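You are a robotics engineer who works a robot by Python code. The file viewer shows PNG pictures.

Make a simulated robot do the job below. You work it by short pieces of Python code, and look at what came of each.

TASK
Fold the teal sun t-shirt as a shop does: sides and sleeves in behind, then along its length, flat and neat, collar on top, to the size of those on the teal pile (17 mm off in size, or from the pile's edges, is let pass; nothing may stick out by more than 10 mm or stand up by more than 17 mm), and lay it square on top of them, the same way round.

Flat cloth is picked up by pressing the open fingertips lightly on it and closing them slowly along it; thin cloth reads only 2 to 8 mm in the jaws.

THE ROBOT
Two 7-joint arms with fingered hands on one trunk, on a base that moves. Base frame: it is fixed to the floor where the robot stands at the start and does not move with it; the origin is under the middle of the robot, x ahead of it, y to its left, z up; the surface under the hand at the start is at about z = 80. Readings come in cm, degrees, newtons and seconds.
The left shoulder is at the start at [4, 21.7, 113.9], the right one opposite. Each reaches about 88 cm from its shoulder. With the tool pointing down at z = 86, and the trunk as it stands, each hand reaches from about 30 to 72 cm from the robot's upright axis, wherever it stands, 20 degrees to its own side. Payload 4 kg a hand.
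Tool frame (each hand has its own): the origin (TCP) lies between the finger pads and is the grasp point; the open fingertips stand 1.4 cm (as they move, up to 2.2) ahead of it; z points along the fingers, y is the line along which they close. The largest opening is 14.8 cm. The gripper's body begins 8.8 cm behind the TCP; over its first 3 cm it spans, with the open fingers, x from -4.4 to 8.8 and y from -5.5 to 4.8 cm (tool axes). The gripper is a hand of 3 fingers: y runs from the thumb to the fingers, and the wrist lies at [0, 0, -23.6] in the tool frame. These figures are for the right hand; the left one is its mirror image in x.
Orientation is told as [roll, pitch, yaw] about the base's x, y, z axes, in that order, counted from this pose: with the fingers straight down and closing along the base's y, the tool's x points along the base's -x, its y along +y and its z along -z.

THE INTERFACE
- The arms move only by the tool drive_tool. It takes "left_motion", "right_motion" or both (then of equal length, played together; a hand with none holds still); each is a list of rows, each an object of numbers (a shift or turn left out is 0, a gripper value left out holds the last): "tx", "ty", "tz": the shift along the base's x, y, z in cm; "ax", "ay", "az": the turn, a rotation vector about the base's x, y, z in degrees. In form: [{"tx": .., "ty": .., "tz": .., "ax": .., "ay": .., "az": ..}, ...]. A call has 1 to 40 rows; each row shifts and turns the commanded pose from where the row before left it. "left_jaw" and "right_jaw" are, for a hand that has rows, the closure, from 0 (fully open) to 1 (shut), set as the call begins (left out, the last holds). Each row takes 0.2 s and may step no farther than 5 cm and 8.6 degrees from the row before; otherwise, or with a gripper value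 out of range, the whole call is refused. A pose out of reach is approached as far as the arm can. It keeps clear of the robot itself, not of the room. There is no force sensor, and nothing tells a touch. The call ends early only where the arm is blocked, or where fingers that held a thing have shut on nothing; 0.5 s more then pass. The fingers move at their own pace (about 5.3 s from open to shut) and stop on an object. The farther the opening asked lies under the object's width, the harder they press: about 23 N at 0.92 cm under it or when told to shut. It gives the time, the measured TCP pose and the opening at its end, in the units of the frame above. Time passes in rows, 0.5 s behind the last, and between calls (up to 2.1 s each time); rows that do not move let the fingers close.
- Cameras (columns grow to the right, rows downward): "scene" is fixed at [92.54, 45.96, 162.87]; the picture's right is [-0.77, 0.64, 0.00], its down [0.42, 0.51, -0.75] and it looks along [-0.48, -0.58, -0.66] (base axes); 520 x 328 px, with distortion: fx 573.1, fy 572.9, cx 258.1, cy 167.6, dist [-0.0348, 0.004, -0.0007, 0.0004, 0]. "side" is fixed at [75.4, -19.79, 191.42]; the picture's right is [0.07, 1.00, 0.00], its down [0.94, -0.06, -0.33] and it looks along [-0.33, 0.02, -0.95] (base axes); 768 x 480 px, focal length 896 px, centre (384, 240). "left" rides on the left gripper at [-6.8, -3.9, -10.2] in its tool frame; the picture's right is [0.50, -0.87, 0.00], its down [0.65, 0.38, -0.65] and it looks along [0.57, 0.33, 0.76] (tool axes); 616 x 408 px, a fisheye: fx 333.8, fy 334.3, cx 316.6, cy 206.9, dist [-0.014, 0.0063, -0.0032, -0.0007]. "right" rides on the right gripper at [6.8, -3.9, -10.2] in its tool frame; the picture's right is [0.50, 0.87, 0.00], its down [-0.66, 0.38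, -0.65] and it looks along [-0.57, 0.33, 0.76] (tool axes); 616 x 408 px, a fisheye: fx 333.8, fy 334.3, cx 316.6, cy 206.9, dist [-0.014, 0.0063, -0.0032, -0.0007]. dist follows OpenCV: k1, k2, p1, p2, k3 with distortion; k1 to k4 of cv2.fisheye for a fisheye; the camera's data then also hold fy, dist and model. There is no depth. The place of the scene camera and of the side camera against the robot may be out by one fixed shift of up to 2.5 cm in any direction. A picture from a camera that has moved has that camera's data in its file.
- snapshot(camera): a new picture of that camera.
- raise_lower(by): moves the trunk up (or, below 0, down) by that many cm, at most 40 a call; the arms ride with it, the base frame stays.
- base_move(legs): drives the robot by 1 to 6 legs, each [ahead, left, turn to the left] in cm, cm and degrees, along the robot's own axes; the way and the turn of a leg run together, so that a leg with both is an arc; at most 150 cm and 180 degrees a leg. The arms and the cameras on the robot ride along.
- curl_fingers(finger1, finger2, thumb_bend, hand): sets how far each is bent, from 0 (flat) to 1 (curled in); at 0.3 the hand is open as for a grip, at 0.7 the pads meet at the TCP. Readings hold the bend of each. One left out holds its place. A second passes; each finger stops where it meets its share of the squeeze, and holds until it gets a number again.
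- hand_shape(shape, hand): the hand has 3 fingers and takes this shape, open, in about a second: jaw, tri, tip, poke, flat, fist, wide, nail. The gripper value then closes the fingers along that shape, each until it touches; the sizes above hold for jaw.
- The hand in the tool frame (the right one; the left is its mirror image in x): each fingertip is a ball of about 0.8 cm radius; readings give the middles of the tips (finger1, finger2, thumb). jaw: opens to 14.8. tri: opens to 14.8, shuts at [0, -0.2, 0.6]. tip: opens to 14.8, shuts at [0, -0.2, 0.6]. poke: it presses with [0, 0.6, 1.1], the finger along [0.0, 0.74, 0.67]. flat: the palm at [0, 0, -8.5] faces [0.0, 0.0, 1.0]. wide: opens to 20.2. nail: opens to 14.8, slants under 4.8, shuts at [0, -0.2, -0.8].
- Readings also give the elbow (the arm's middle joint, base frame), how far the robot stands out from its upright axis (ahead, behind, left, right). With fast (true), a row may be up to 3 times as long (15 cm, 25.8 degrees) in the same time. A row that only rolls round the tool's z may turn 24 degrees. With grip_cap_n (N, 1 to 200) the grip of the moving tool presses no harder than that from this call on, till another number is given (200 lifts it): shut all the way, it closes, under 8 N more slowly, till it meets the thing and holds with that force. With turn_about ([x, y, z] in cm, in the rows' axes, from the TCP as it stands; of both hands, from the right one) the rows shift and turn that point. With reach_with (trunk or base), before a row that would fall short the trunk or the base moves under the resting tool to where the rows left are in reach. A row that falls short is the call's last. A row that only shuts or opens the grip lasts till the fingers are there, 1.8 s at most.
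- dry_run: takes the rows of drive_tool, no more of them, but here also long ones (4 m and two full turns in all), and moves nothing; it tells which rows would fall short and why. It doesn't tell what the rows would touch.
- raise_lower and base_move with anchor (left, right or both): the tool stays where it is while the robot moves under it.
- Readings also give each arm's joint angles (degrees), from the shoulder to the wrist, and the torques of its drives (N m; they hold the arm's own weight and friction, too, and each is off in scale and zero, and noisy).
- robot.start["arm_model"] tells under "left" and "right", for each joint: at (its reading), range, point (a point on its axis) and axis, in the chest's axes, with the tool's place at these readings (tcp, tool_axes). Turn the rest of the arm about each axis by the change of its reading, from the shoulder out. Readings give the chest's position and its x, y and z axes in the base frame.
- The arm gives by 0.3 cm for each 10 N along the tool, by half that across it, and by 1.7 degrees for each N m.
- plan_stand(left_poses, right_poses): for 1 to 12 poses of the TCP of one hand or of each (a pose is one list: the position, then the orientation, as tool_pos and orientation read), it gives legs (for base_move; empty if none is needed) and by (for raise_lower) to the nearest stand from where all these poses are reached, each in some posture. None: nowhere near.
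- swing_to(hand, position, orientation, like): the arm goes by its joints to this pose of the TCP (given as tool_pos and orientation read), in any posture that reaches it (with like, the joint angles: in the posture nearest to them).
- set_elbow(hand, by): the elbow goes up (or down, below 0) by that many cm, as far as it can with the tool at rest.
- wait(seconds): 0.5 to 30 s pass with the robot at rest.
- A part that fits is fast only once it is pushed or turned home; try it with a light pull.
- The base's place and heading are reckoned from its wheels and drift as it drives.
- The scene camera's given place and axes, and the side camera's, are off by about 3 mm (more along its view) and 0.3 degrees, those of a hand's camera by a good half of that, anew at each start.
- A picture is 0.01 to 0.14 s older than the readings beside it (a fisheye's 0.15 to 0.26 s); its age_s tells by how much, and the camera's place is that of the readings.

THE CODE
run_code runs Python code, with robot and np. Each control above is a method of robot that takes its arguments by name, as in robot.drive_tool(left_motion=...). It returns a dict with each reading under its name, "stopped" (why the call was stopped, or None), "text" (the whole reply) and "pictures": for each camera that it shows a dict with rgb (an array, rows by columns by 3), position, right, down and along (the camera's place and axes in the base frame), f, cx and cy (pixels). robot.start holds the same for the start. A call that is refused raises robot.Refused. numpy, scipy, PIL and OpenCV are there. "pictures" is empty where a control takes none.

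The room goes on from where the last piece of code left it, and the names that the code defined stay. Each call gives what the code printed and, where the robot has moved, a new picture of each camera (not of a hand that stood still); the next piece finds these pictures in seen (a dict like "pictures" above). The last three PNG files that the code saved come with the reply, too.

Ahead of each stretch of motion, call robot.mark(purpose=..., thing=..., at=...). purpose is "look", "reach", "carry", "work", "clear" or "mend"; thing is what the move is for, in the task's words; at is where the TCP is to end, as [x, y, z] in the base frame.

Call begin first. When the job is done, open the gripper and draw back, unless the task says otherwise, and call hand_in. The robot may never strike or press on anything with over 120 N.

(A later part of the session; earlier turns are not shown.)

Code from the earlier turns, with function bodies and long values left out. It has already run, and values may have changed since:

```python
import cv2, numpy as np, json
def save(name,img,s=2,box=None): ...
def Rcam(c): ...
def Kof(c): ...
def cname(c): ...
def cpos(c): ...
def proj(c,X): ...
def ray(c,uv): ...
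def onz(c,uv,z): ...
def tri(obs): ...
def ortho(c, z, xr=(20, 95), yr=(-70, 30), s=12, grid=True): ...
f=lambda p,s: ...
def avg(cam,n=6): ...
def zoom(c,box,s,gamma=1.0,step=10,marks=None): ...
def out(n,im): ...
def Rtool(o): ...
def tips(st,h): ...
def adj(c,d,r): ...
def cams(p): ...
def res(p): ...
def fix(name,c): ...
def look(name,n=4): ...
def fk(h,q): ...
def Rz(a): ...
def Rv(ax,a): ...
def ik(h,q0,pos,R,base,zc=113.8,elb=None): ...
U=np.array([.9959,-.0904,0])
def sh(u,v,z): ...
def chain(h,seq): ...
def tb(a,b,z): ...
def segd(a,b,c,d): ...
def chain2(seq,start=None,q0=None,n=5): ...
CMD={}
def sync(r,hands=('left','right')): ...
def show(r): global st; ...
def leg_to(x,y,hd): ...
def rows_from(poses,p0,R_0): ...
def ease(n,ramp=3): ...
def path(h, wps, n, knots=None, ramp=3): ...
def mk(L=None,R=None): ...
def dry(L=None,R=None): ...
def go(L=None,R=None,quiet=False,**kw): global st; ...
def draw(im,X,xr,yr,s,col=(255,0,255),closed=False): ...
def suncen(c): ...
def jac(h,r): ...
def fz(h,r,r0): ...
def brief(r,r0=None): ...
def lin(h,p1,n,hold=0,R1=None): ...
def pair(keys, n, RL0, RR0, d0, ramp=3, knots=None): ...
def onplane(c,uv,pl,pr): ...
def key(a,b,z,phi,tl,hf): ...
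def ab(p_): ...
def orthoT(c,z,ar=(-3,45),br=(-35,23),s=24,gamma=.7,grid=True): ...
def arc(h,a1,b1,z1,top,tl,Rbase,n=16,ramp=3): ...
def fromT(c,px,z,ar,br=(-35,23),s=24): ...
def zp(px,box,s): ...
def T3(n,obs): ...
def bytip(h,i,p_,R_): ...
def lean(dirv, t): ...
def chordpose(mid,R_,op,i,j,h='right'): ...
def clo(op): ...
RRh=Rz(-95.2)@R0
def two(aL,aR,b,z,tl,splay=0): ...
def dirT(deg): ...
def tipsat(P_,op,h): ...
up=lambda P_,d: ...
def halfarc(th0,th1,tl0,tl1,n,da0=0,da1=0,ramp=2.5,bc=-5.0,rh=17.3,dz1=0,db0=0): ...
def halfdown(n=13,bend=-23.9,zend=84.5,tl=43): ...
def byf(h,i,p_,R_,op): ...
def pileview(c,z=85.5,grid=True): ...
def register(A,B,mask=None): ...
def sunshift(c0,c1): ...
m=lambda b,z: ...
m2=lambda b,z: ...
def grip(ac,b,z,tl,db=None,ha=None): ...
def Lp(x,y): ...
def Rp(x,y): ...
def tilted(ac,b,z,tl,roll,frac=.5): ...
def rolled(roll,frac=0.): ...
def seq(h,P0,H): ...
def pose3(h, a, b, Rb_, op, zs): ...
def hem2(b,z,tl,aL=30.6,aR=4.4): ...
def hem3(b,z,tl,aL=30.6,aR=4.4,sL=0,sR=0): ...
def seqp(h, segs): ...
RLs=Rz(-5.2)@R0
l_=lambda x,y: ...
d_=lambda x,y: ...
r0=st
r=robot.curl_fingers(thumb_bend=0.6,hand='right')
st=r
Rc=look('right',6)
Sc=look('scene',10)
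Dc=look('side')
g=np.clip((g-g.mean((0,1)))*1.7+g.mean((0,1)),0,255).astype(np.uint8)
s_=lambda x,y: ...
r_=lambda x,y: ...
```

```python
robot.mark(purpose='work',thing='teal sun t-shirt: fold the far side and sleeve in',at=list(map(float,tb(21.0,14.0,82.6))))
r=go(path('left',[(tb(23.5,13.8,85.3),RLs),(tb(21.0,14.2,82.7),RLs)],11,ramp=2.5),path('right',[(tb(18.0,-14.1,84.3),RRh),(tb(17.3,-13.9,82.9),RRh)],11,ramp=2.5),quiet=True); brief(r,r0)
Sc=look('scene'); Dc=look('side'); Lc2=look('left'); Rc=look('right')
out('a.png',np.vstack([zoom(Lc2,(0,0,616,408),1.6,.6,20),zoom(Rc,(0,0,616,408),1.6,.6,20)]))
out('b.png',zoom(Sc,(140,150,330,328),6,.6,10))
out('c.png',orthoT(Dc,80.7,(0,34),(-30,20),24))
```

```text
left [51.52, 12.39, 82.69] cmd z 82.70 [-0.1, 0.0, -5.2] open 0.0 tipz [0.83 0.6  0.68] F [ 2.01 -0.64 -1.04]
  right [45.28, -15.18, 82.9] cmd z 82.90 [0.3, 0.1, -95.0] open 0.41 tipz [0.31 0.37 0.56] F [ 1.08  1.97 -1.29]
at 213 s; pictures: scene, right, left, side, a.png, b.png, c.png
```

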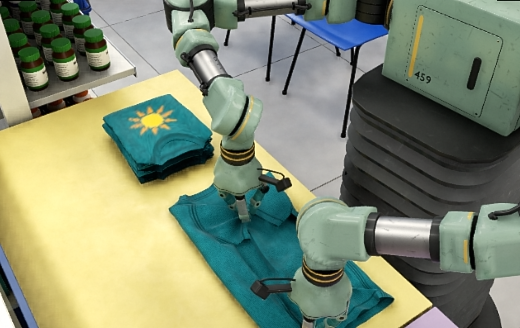

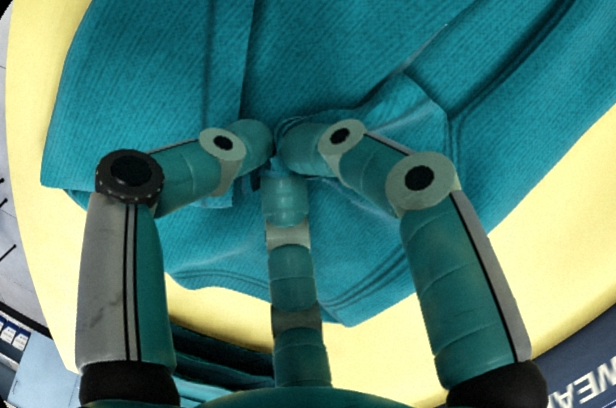

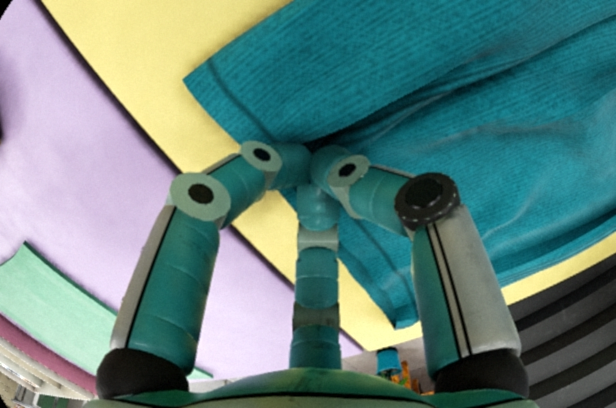

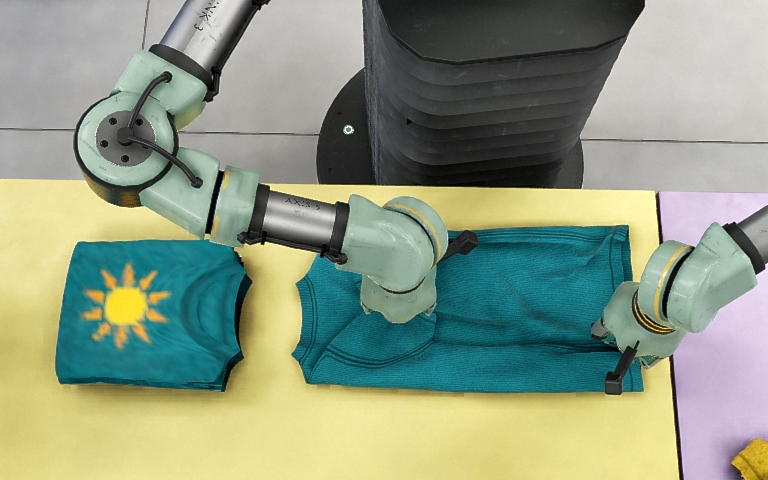

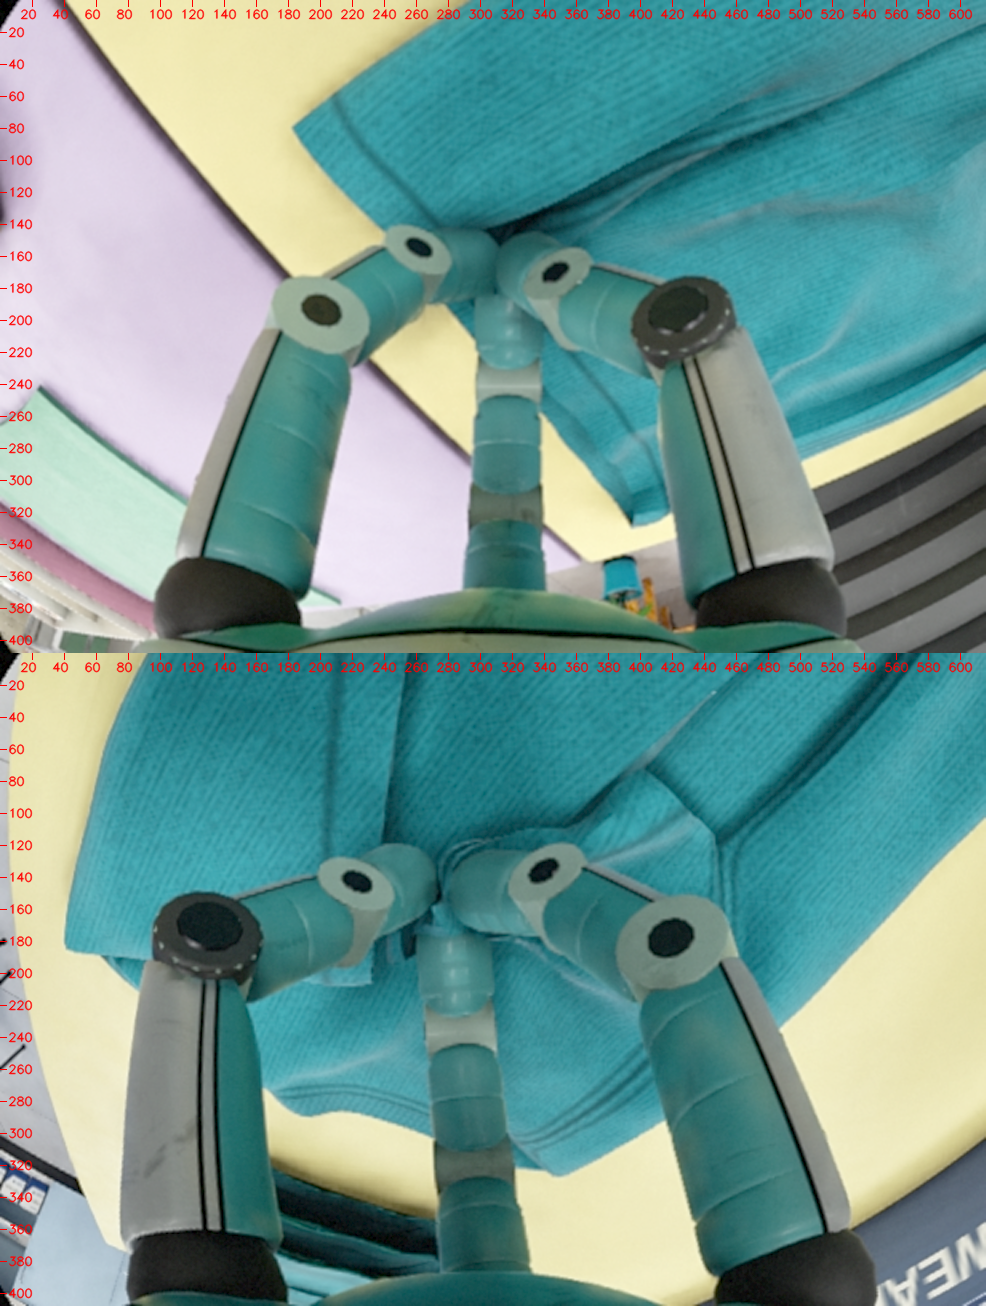

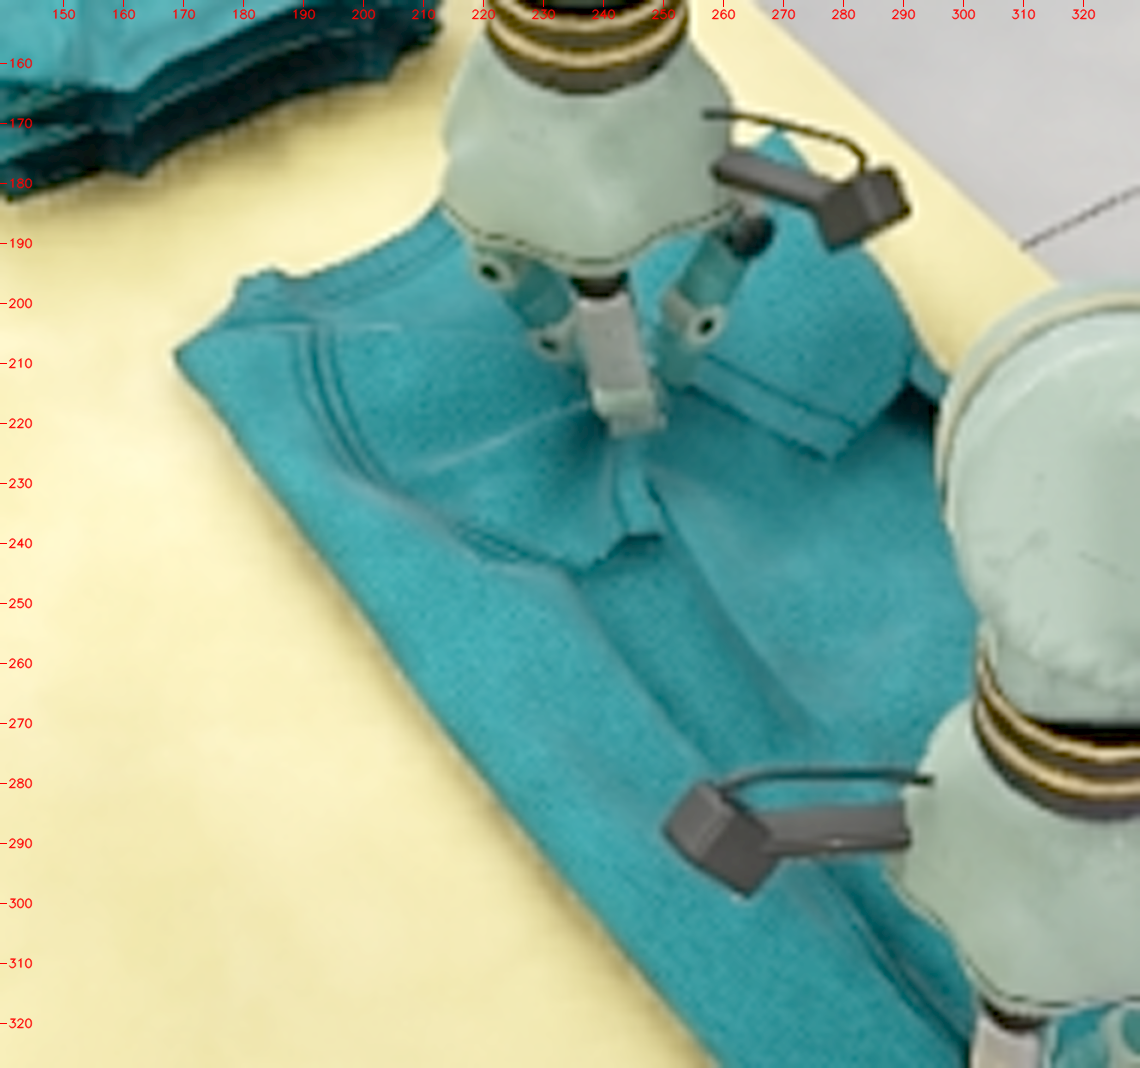

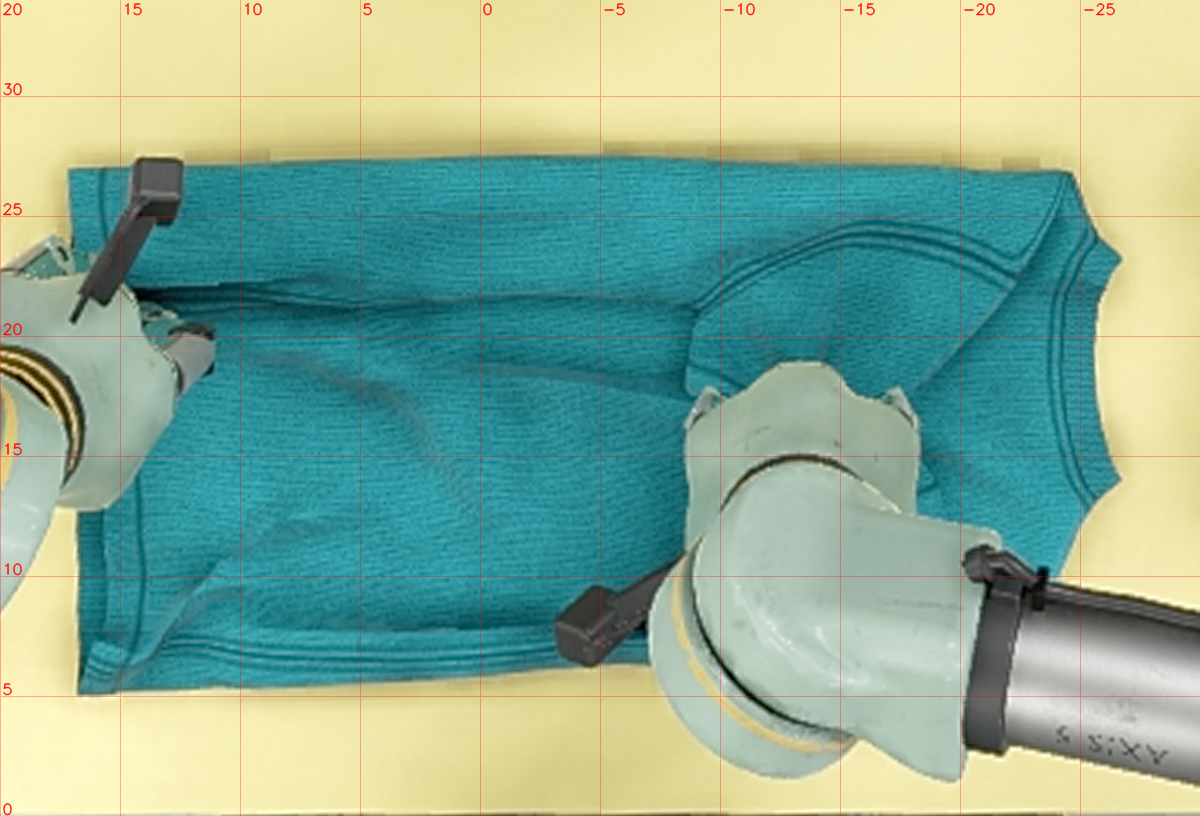

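```python
Pd=pose3('right',21.3,-15.0,RRh,11,[81.22,81.22,83.3]); print(tipsat(Pd,11,'right'))
Pd2=(Pd[0]+2.0*U,Pd[1])
HL=(tb(8.0,14.0,87.5),RLs)
Lp_=seqp('left',[([(tb(19.8,15.0,82.7),RLs)],7,None,2),([(tb(18.5,15.2,86),RLs),HL],17,[0,.3,1],2.5)])
Rp_=seqp('right',[([(tb(15.8,-13.9,83.0),RRh)],7,None,2),([(tb(16.5,-14.2,85.5),RRh),up(Pd,2.5),Pd],17,[0,.3,.7,1],2.5)])
t_=robot.dry_run(**mk(Lp_,Rp_))['text']; print(t_[:100])
if t_.startswith('every row'):
    robot.mark(purpose='work',thing='teal sun t-shirt: smooth the back under the far sleeve',at=list(map(float,Pd2[0])))
    r0=st
    r=go(Lp_,Rp_,quiet=True,left_jaw=clo(3.5),right_jaw=clo(11)); brief(r,r0); print(np.array([ab(p_) for p_ in tips(r,'right')]))
    r=go(None,path('right',[Pd2],6,ramp=2),quiet=True); brief(r,r0)
    Sc=look('scene'); Dc=look('side'); Lc2=look('left'); Rc=look('right')
    out('a.png',np.vstack([zoom(Lc2,(0,0,616,408),1.6,.6,20),zoom(Rc,(0,0,616,408),1.6,.6,20)]))
    out('b.png',zoom(Sc,(140,150,400,328),4.6,.6,10))
    out('c.png',orthoT(Dc,80.7,(0,34),(-30,20),24))
```

```text
[[ 24.37  -9.54  81.22]
 [ 24.37 -20.46  81.22]
 [ 15.15 -15.    83.3 ]]
every row is in reach
left fingertips at the last pose, as now bent (base frame): [[39.4, 13.8, 86.7
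  left [38.56, 13.4, 87.52] cmd z 87.50 [-0.2, -0.1, -5.2] open 3.44 tipz [0.62 0.63 0.6 ] F [0.23 4.37 6.87]
  right [49.32, -16.61, 82.61] cmd z 82.50 [-12.3, -0.1, -95.0] open 10.96 tipz [0.58 0.53 0.62] F [ 0.76  1.23 -1.47]
[[ 24.42  -9.22  81.34]
 [ 24.48 -20.28  81.41]
 [ 15.16 -14.8   83.33]]
  left [38.52, 13.39, 87.52] cmd z 87.50 [-0.2, -0.1, -5.2] open 3.44 tipz [0.62 0.63 0.6 ] F [0.44 3.33 5.71]
  right [51.27, -16.77, 82.59] cmd z 82.50 [-12.4, 0.0, -95.0] open 10.95 tipz [0.61 0.62 0.62] F [-2.4   0.47 -0.61]
at 221 s; pictures: scene, right, left, side, a.png, b.png, c.png
```

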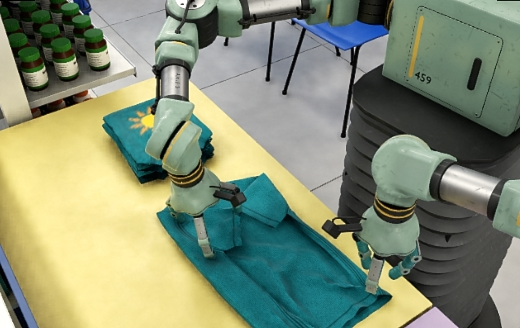

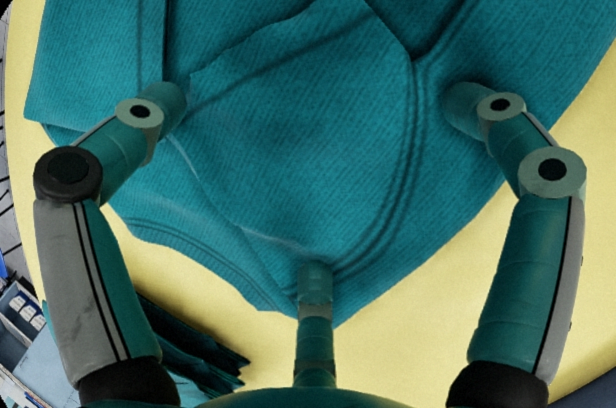

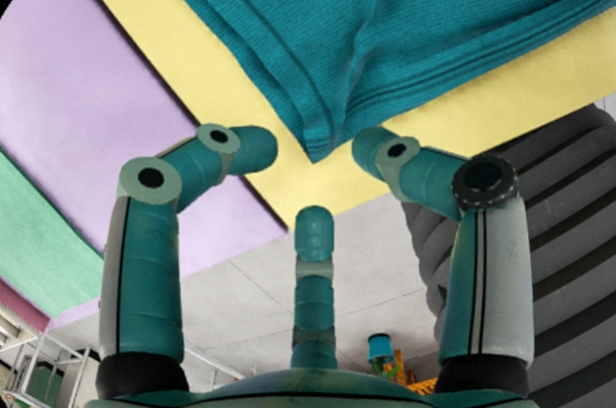

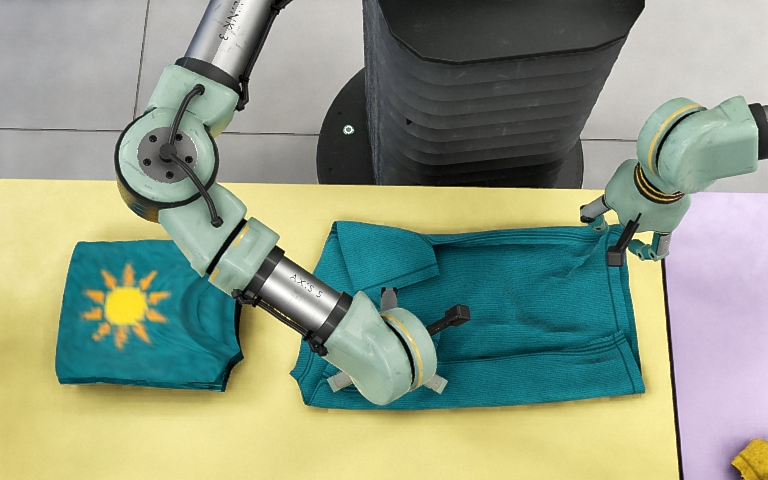

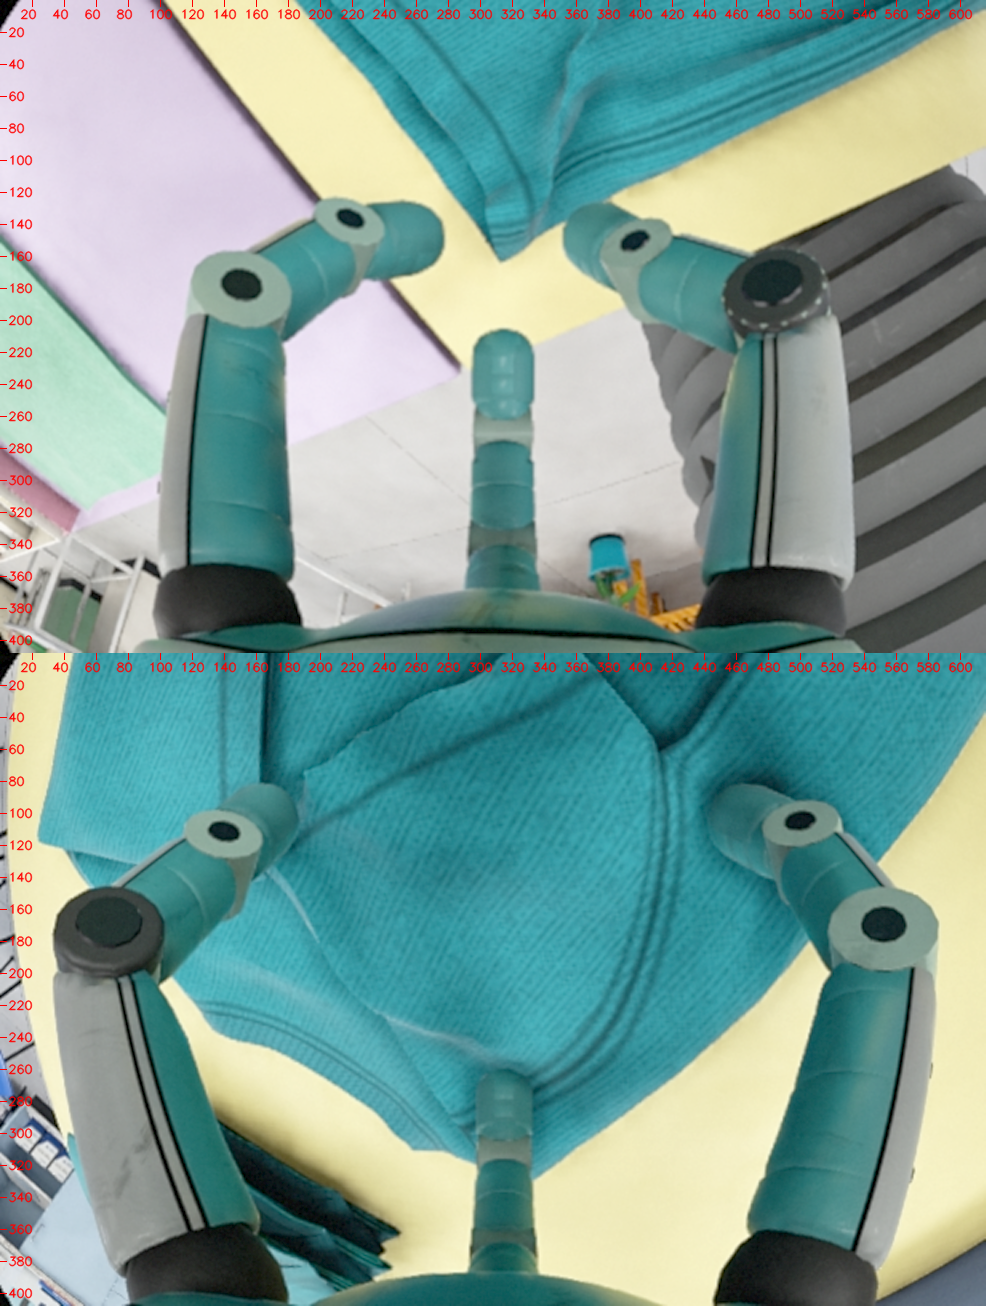

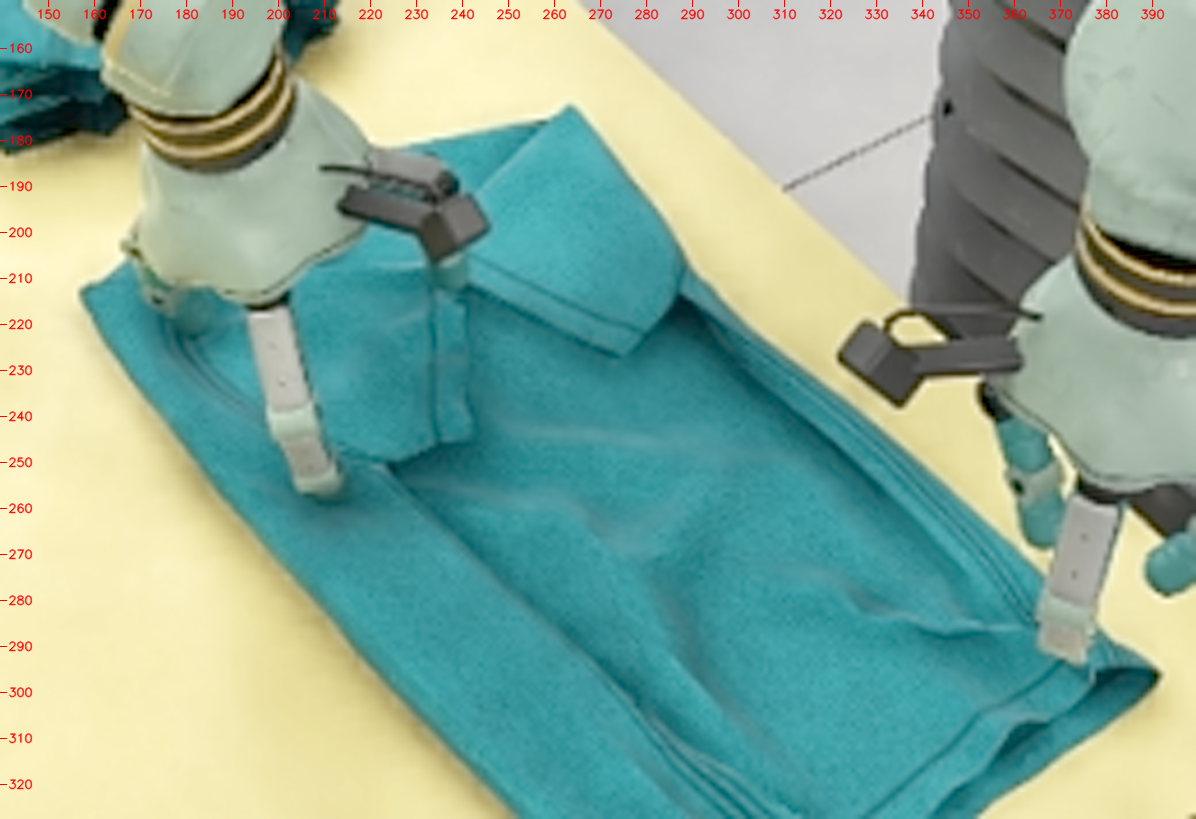

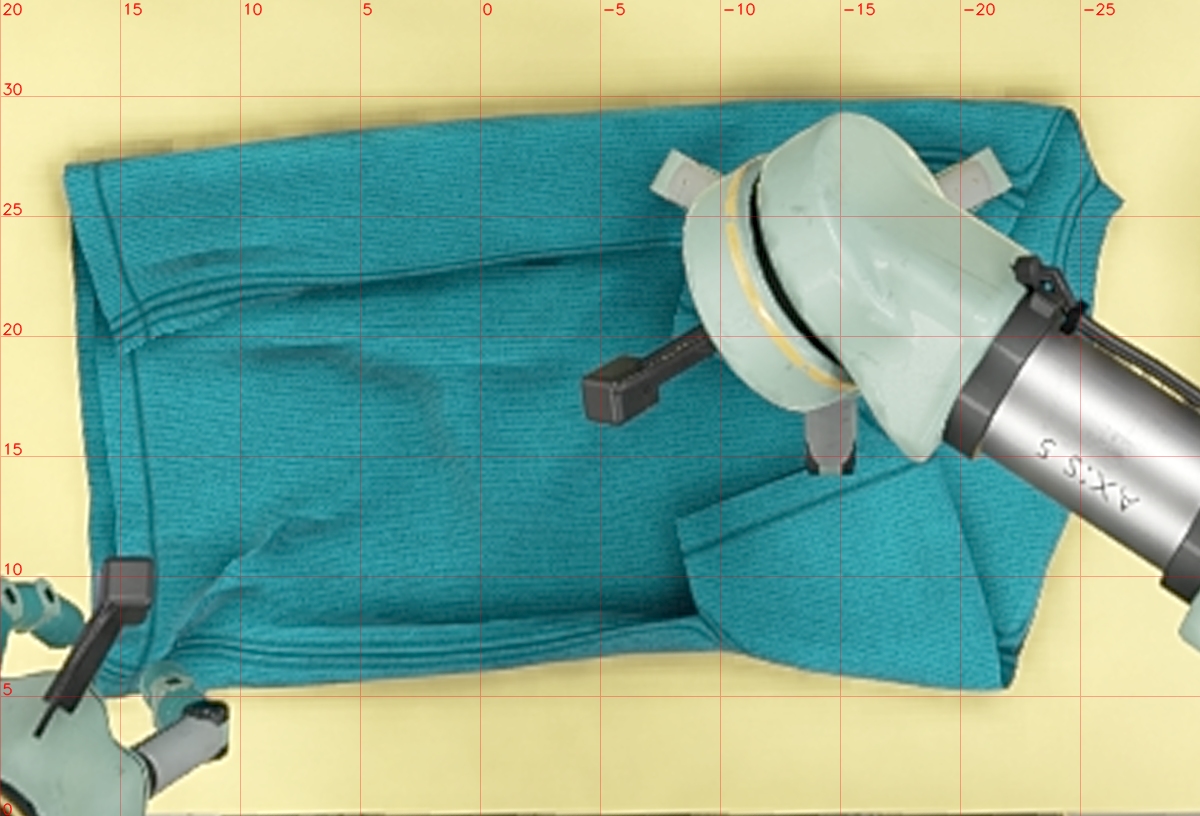

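```python
HR=(tb(23.2,-5.0,86.5),RRh)
Rp_=path('right',[up(CMD['right'],2.5),HR],15,[0,.25,1],2.5)
robot.mark(purpose='reach',thing='teal sun t-shirt: edge of the far flap at the armpit',at=list(map(float,tb(23.8,-5.5,82.4))))
r=go(None,Rp_,quiet=True,right_jaw=clo(3.0)); brief(r)
Sc=look('scene',8); Dc=look('side'); Rc=look('right')
out('a.png',zoom(Rc,(0,0,616,408),1.9,.55,20))
out('b.png',zoom(Sc,(150,170,320,328),6.5,.6,10))
out('c.png',orthoT(Dc,80.7,(0,34),(-30,20),24))
```

```text
left [38.54, 13.42, 87.51] cmd z 87.50 [-0.2, 0.0, -5.2] open 3.44 tipz [0.62 0.63 0.6 ] F 
  right [51.95, -6.82, 86.45] cmd z 86.50 [0.1, -0.4, -95.1] open 2.97 tipz [0.58 0.59 0.55] F
at 224 s; pictures: scene, right, side, a.png, b.png, c.png
```

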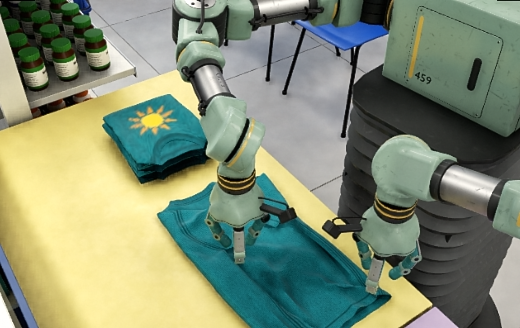

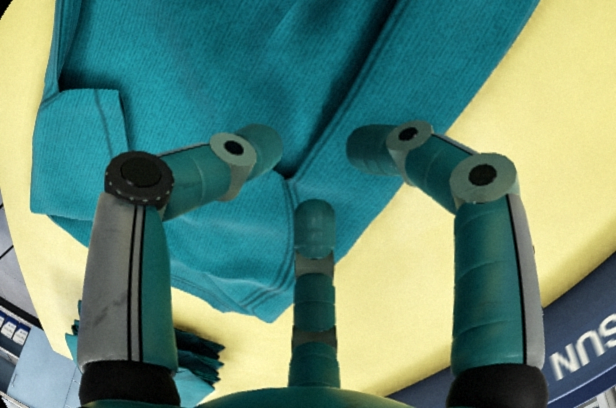

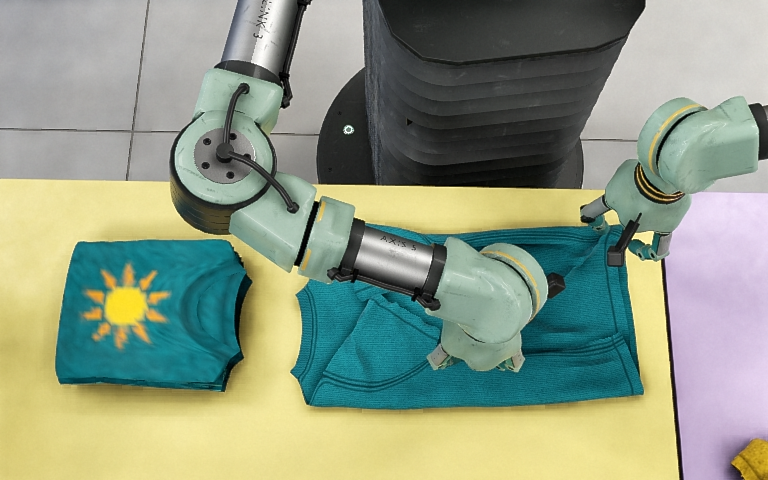

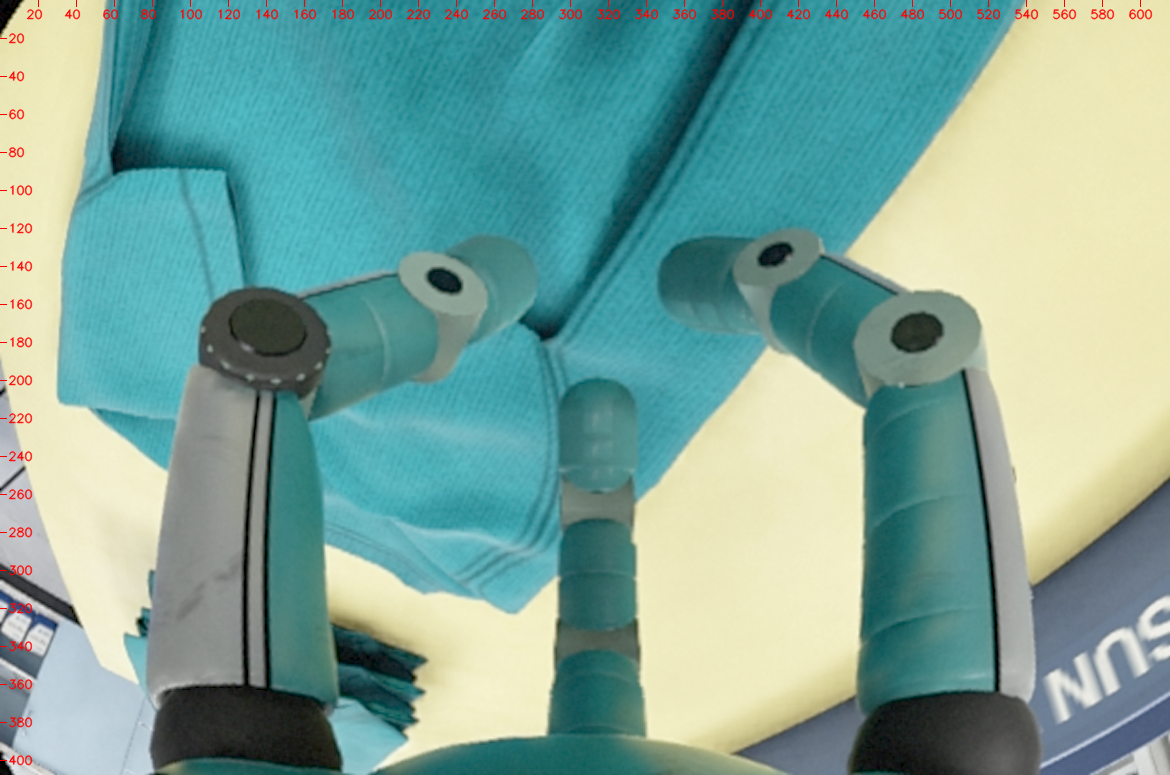

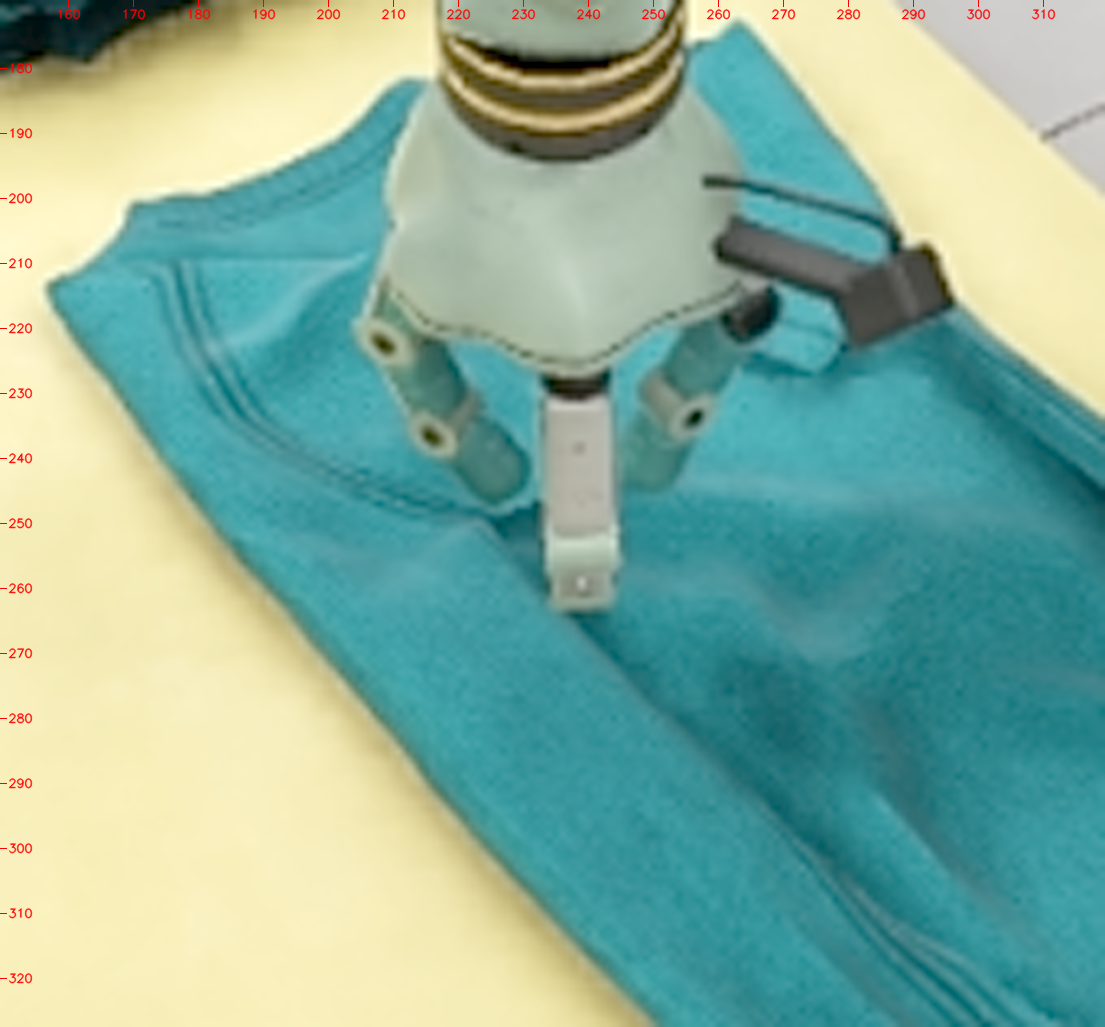

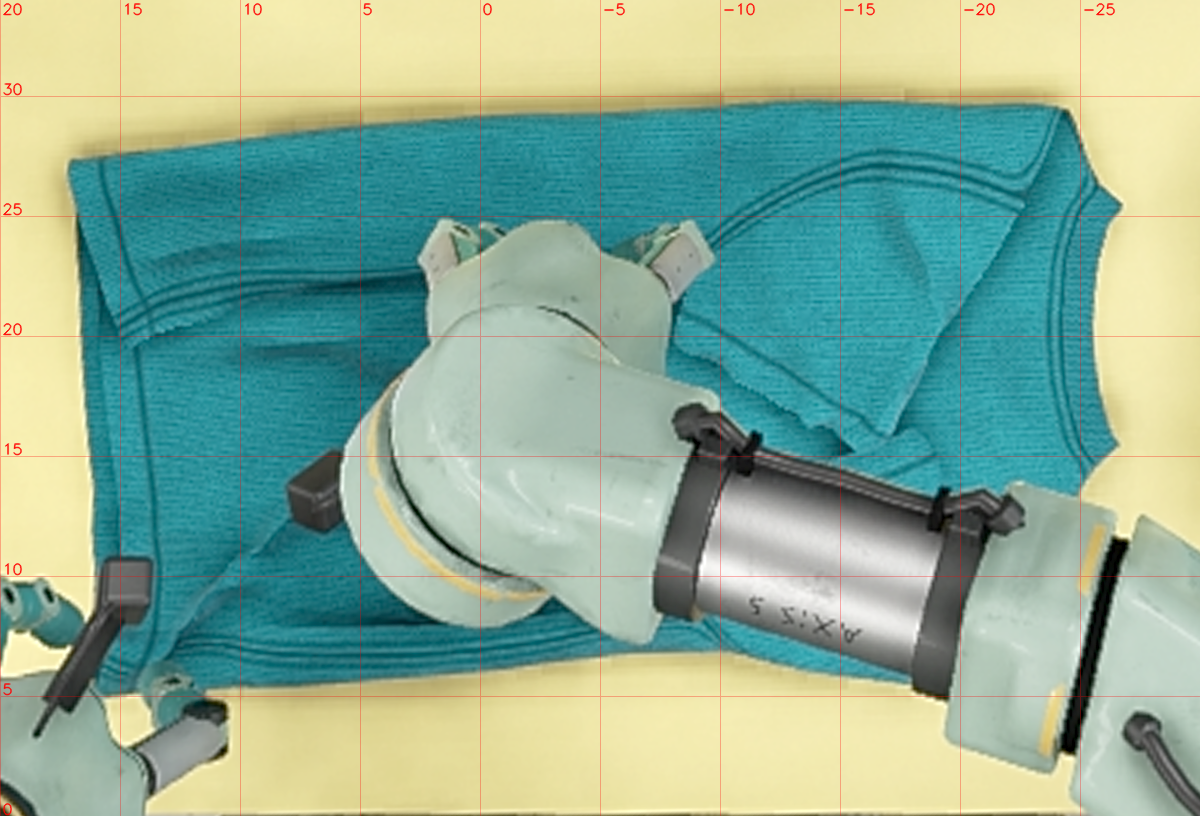

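```python
s_=lambda x,y: zp((x,y),(150,170),6.5); r_=lambda x,y: zp((x,y),(0,0),1.9)
T3('armpit',[(Sc,s_(483,518)),(Rc,r_(546,341))])
def edgeZ(cA,ptsA,cB,ptsB,zs=np.arange(80.3,83,.05)):
    # height of an edge seen as points in camera A and as a polyline in camera B
    ptsB=np.array(ptsB,float)
    for uv in ptsA:
        best=None
        for z in zs:
            X=onz(cA,uv,z); q=proj(cB,X)
            d=min(np.linalg.norm(q-(ptsB[i]+np.clip((q-ptsB[i])@(ptsB[i+1]-ptsB[i])/np.sum((ptsB[i+1]-ptsB[i])**2),0,1)*(ptsB[i+1]-ptsB[i]))) for i in range(len(ptsB)-1))
            if best is None or d<best[0]: best=(d,ab(X))
        print(best[1],round(best[0],2))
edgeZ(Rc,[r_(570,320),r_(600,270),r_(640,205),r_(690,125),r_(730,50)],Sc,[s_(483,518),s_(560,608),s_(660,712),s_(760,810),s_(850,905)])
```

```text
armpit [23.53 -8.64 81.37] [0.17, 0.17]
[23.64 -7.17 81.75] 0.02
[23.59 -5.39 81.65] 0.07
[23.48 -3.2  81.7 ] 0.05
[23.36 -0.74 81.75] 0.02
[23.13  1.34 81.65] 0.0
at 224 s; pictures: none, as the robot has not moved
```

```python
Lc2=look('left',8); Sc=look('scene',12)
out('a.png',zoom(Lc2,(240,20,460,200),5,.55,10))
out('b.png',zoom(Sc,(330,260,410,328),13,.6,10))
out('c.png',orthoT(Lc2,81,(2,14),(4,20),60))
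```

```text
at 224 s; pictures: a.png, b.png, c.png
```

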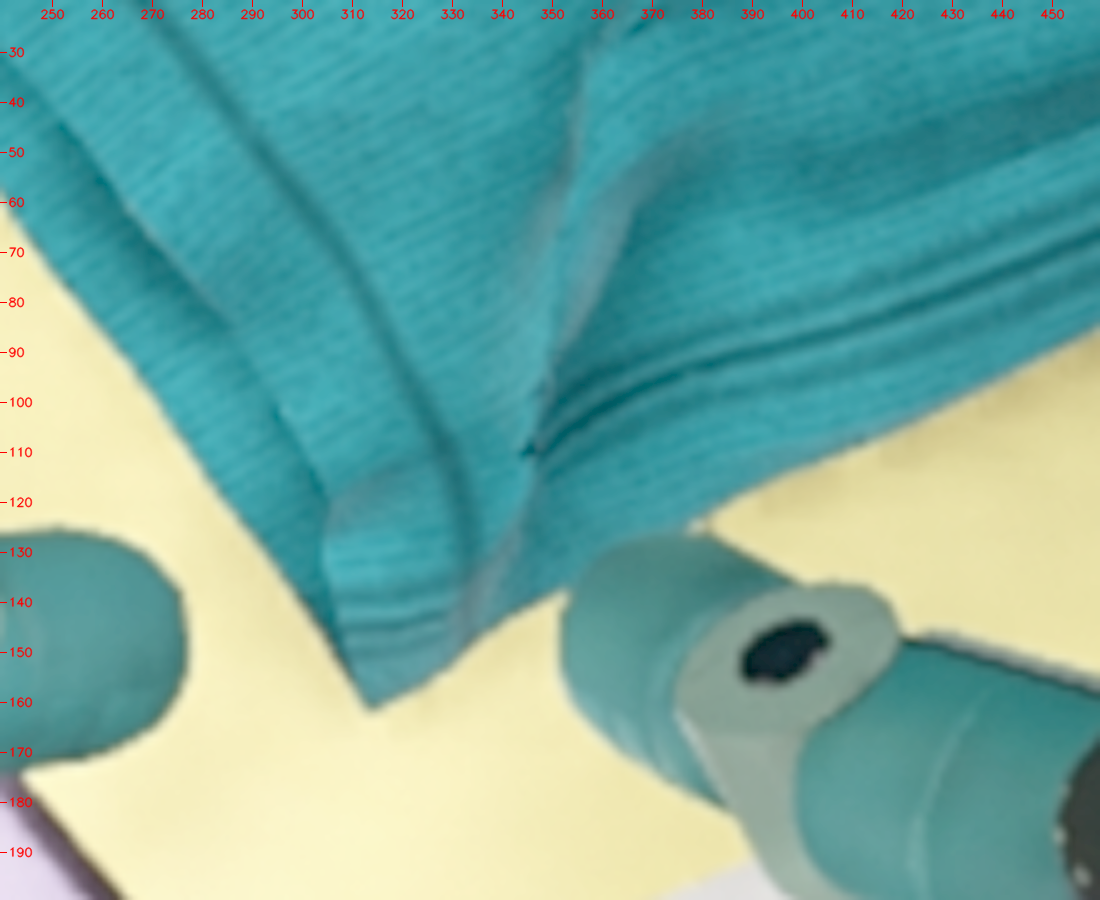

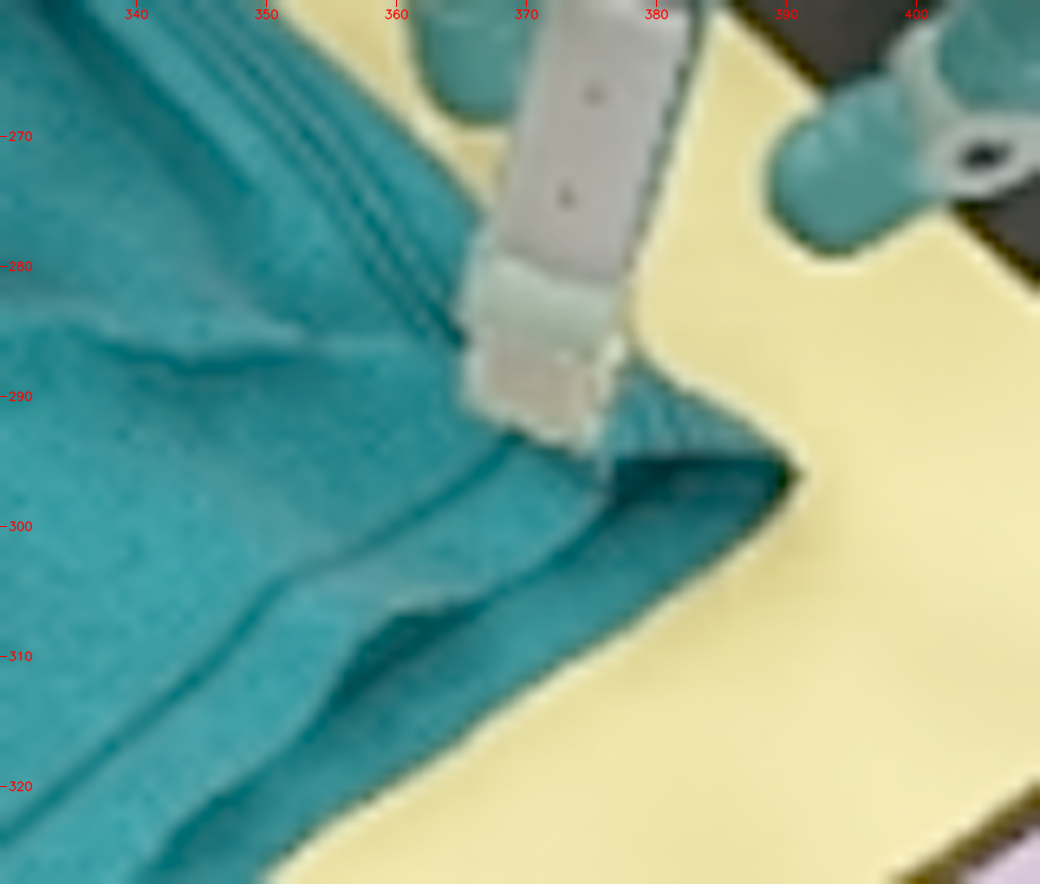

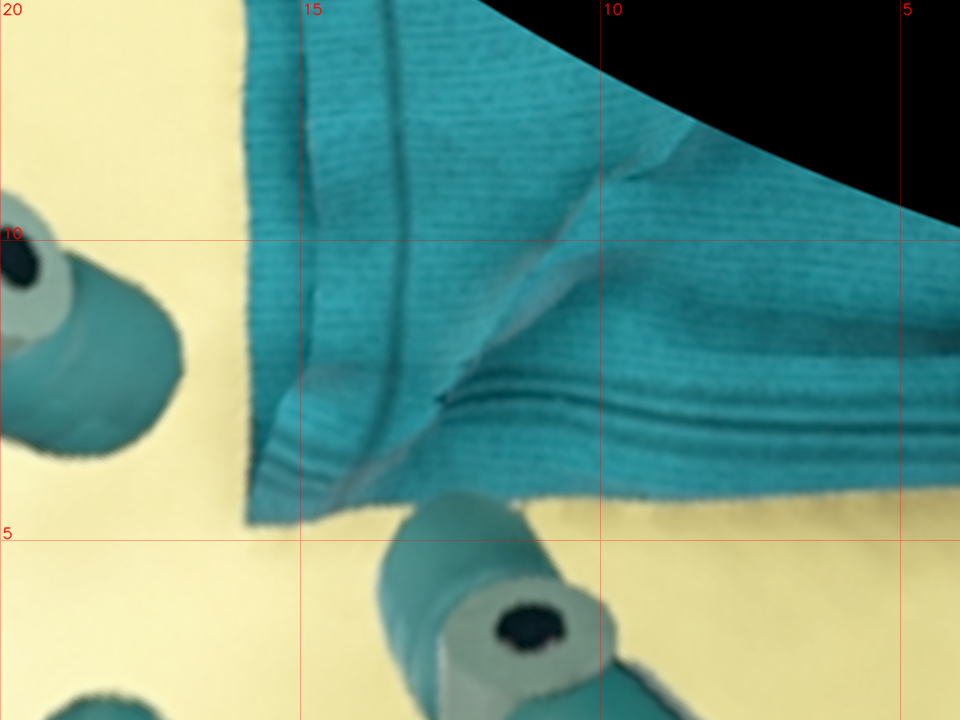

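```python
Pc=pose3('right',11.1,-13.6,RRh,4.0,[81.45,81.42,81.85]); print(tipsat(Pc,4,'right'))
Ph=pose3('left',6.2,15.0,RLs,3.5,[81.5,81.45,81.6]); print(tipsat(Ph,3.5,'left'))
r0=st
robot.mark(purpose='reach',thing='teal sun t-shirt: near cuff and near hem corner',at=list(map(float,Pc[0])))
r=go(path('left',[up(Ph,2.5),Ph],14,[0,.6,1],2.5),path('right',[up(Pc,3.2),Pc],14,[0,.68,1],2.5),quiet=True,right_jaw=clo(4.0)); brief(r,r0)
for h in('left','right'): print(np.array([ab(p_) for p_ in tips(r,h)]))
Lc2=look('left'); Rc=look('right')
out('a.png',np.vstack([zoom(Lc2,(170,40,470,250),3.4,.55,20),zoom(Rc,(170,40,470,250),3.4,.55,20)]))
```

```text
[[ 12.49 -11.18  81.45]
 [ 12.49 -16.02  81.42]
 [  8.31 -13.6   81.85]]
[[ 8.41 16.27 81.5 ]
 [ 3.99 16.27 81.45]
 [ 6.2  12.45 81.6 ]]
  left [36.8, 14.6, 82.17] cmd z 82.12 [-1.8, -0.6, -5.0] open 3.44 tipz [0.62 0.63 0.6 ] F [ 2.25 -0.2   0.53]
  right [39.13, -14.29, 82.22] cmd z 82.17 [-5.4, 0.2, -95.0] open 3.91 tipz [0.58 0.6  0.54] F [2.23 0.1  5.72]
[[ 8.23 16.52 81.53]
 [ 3.98 16.54 81.48]
 [ 6.08 12.61 81.65]]
[[ 12.33 -10.89  81.52]
 [ 12.42 -15.75  81.48]
 [  8.17 -13.37  81.95]]
at 227 s; pictures: scene, right, left, side, a.png
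```

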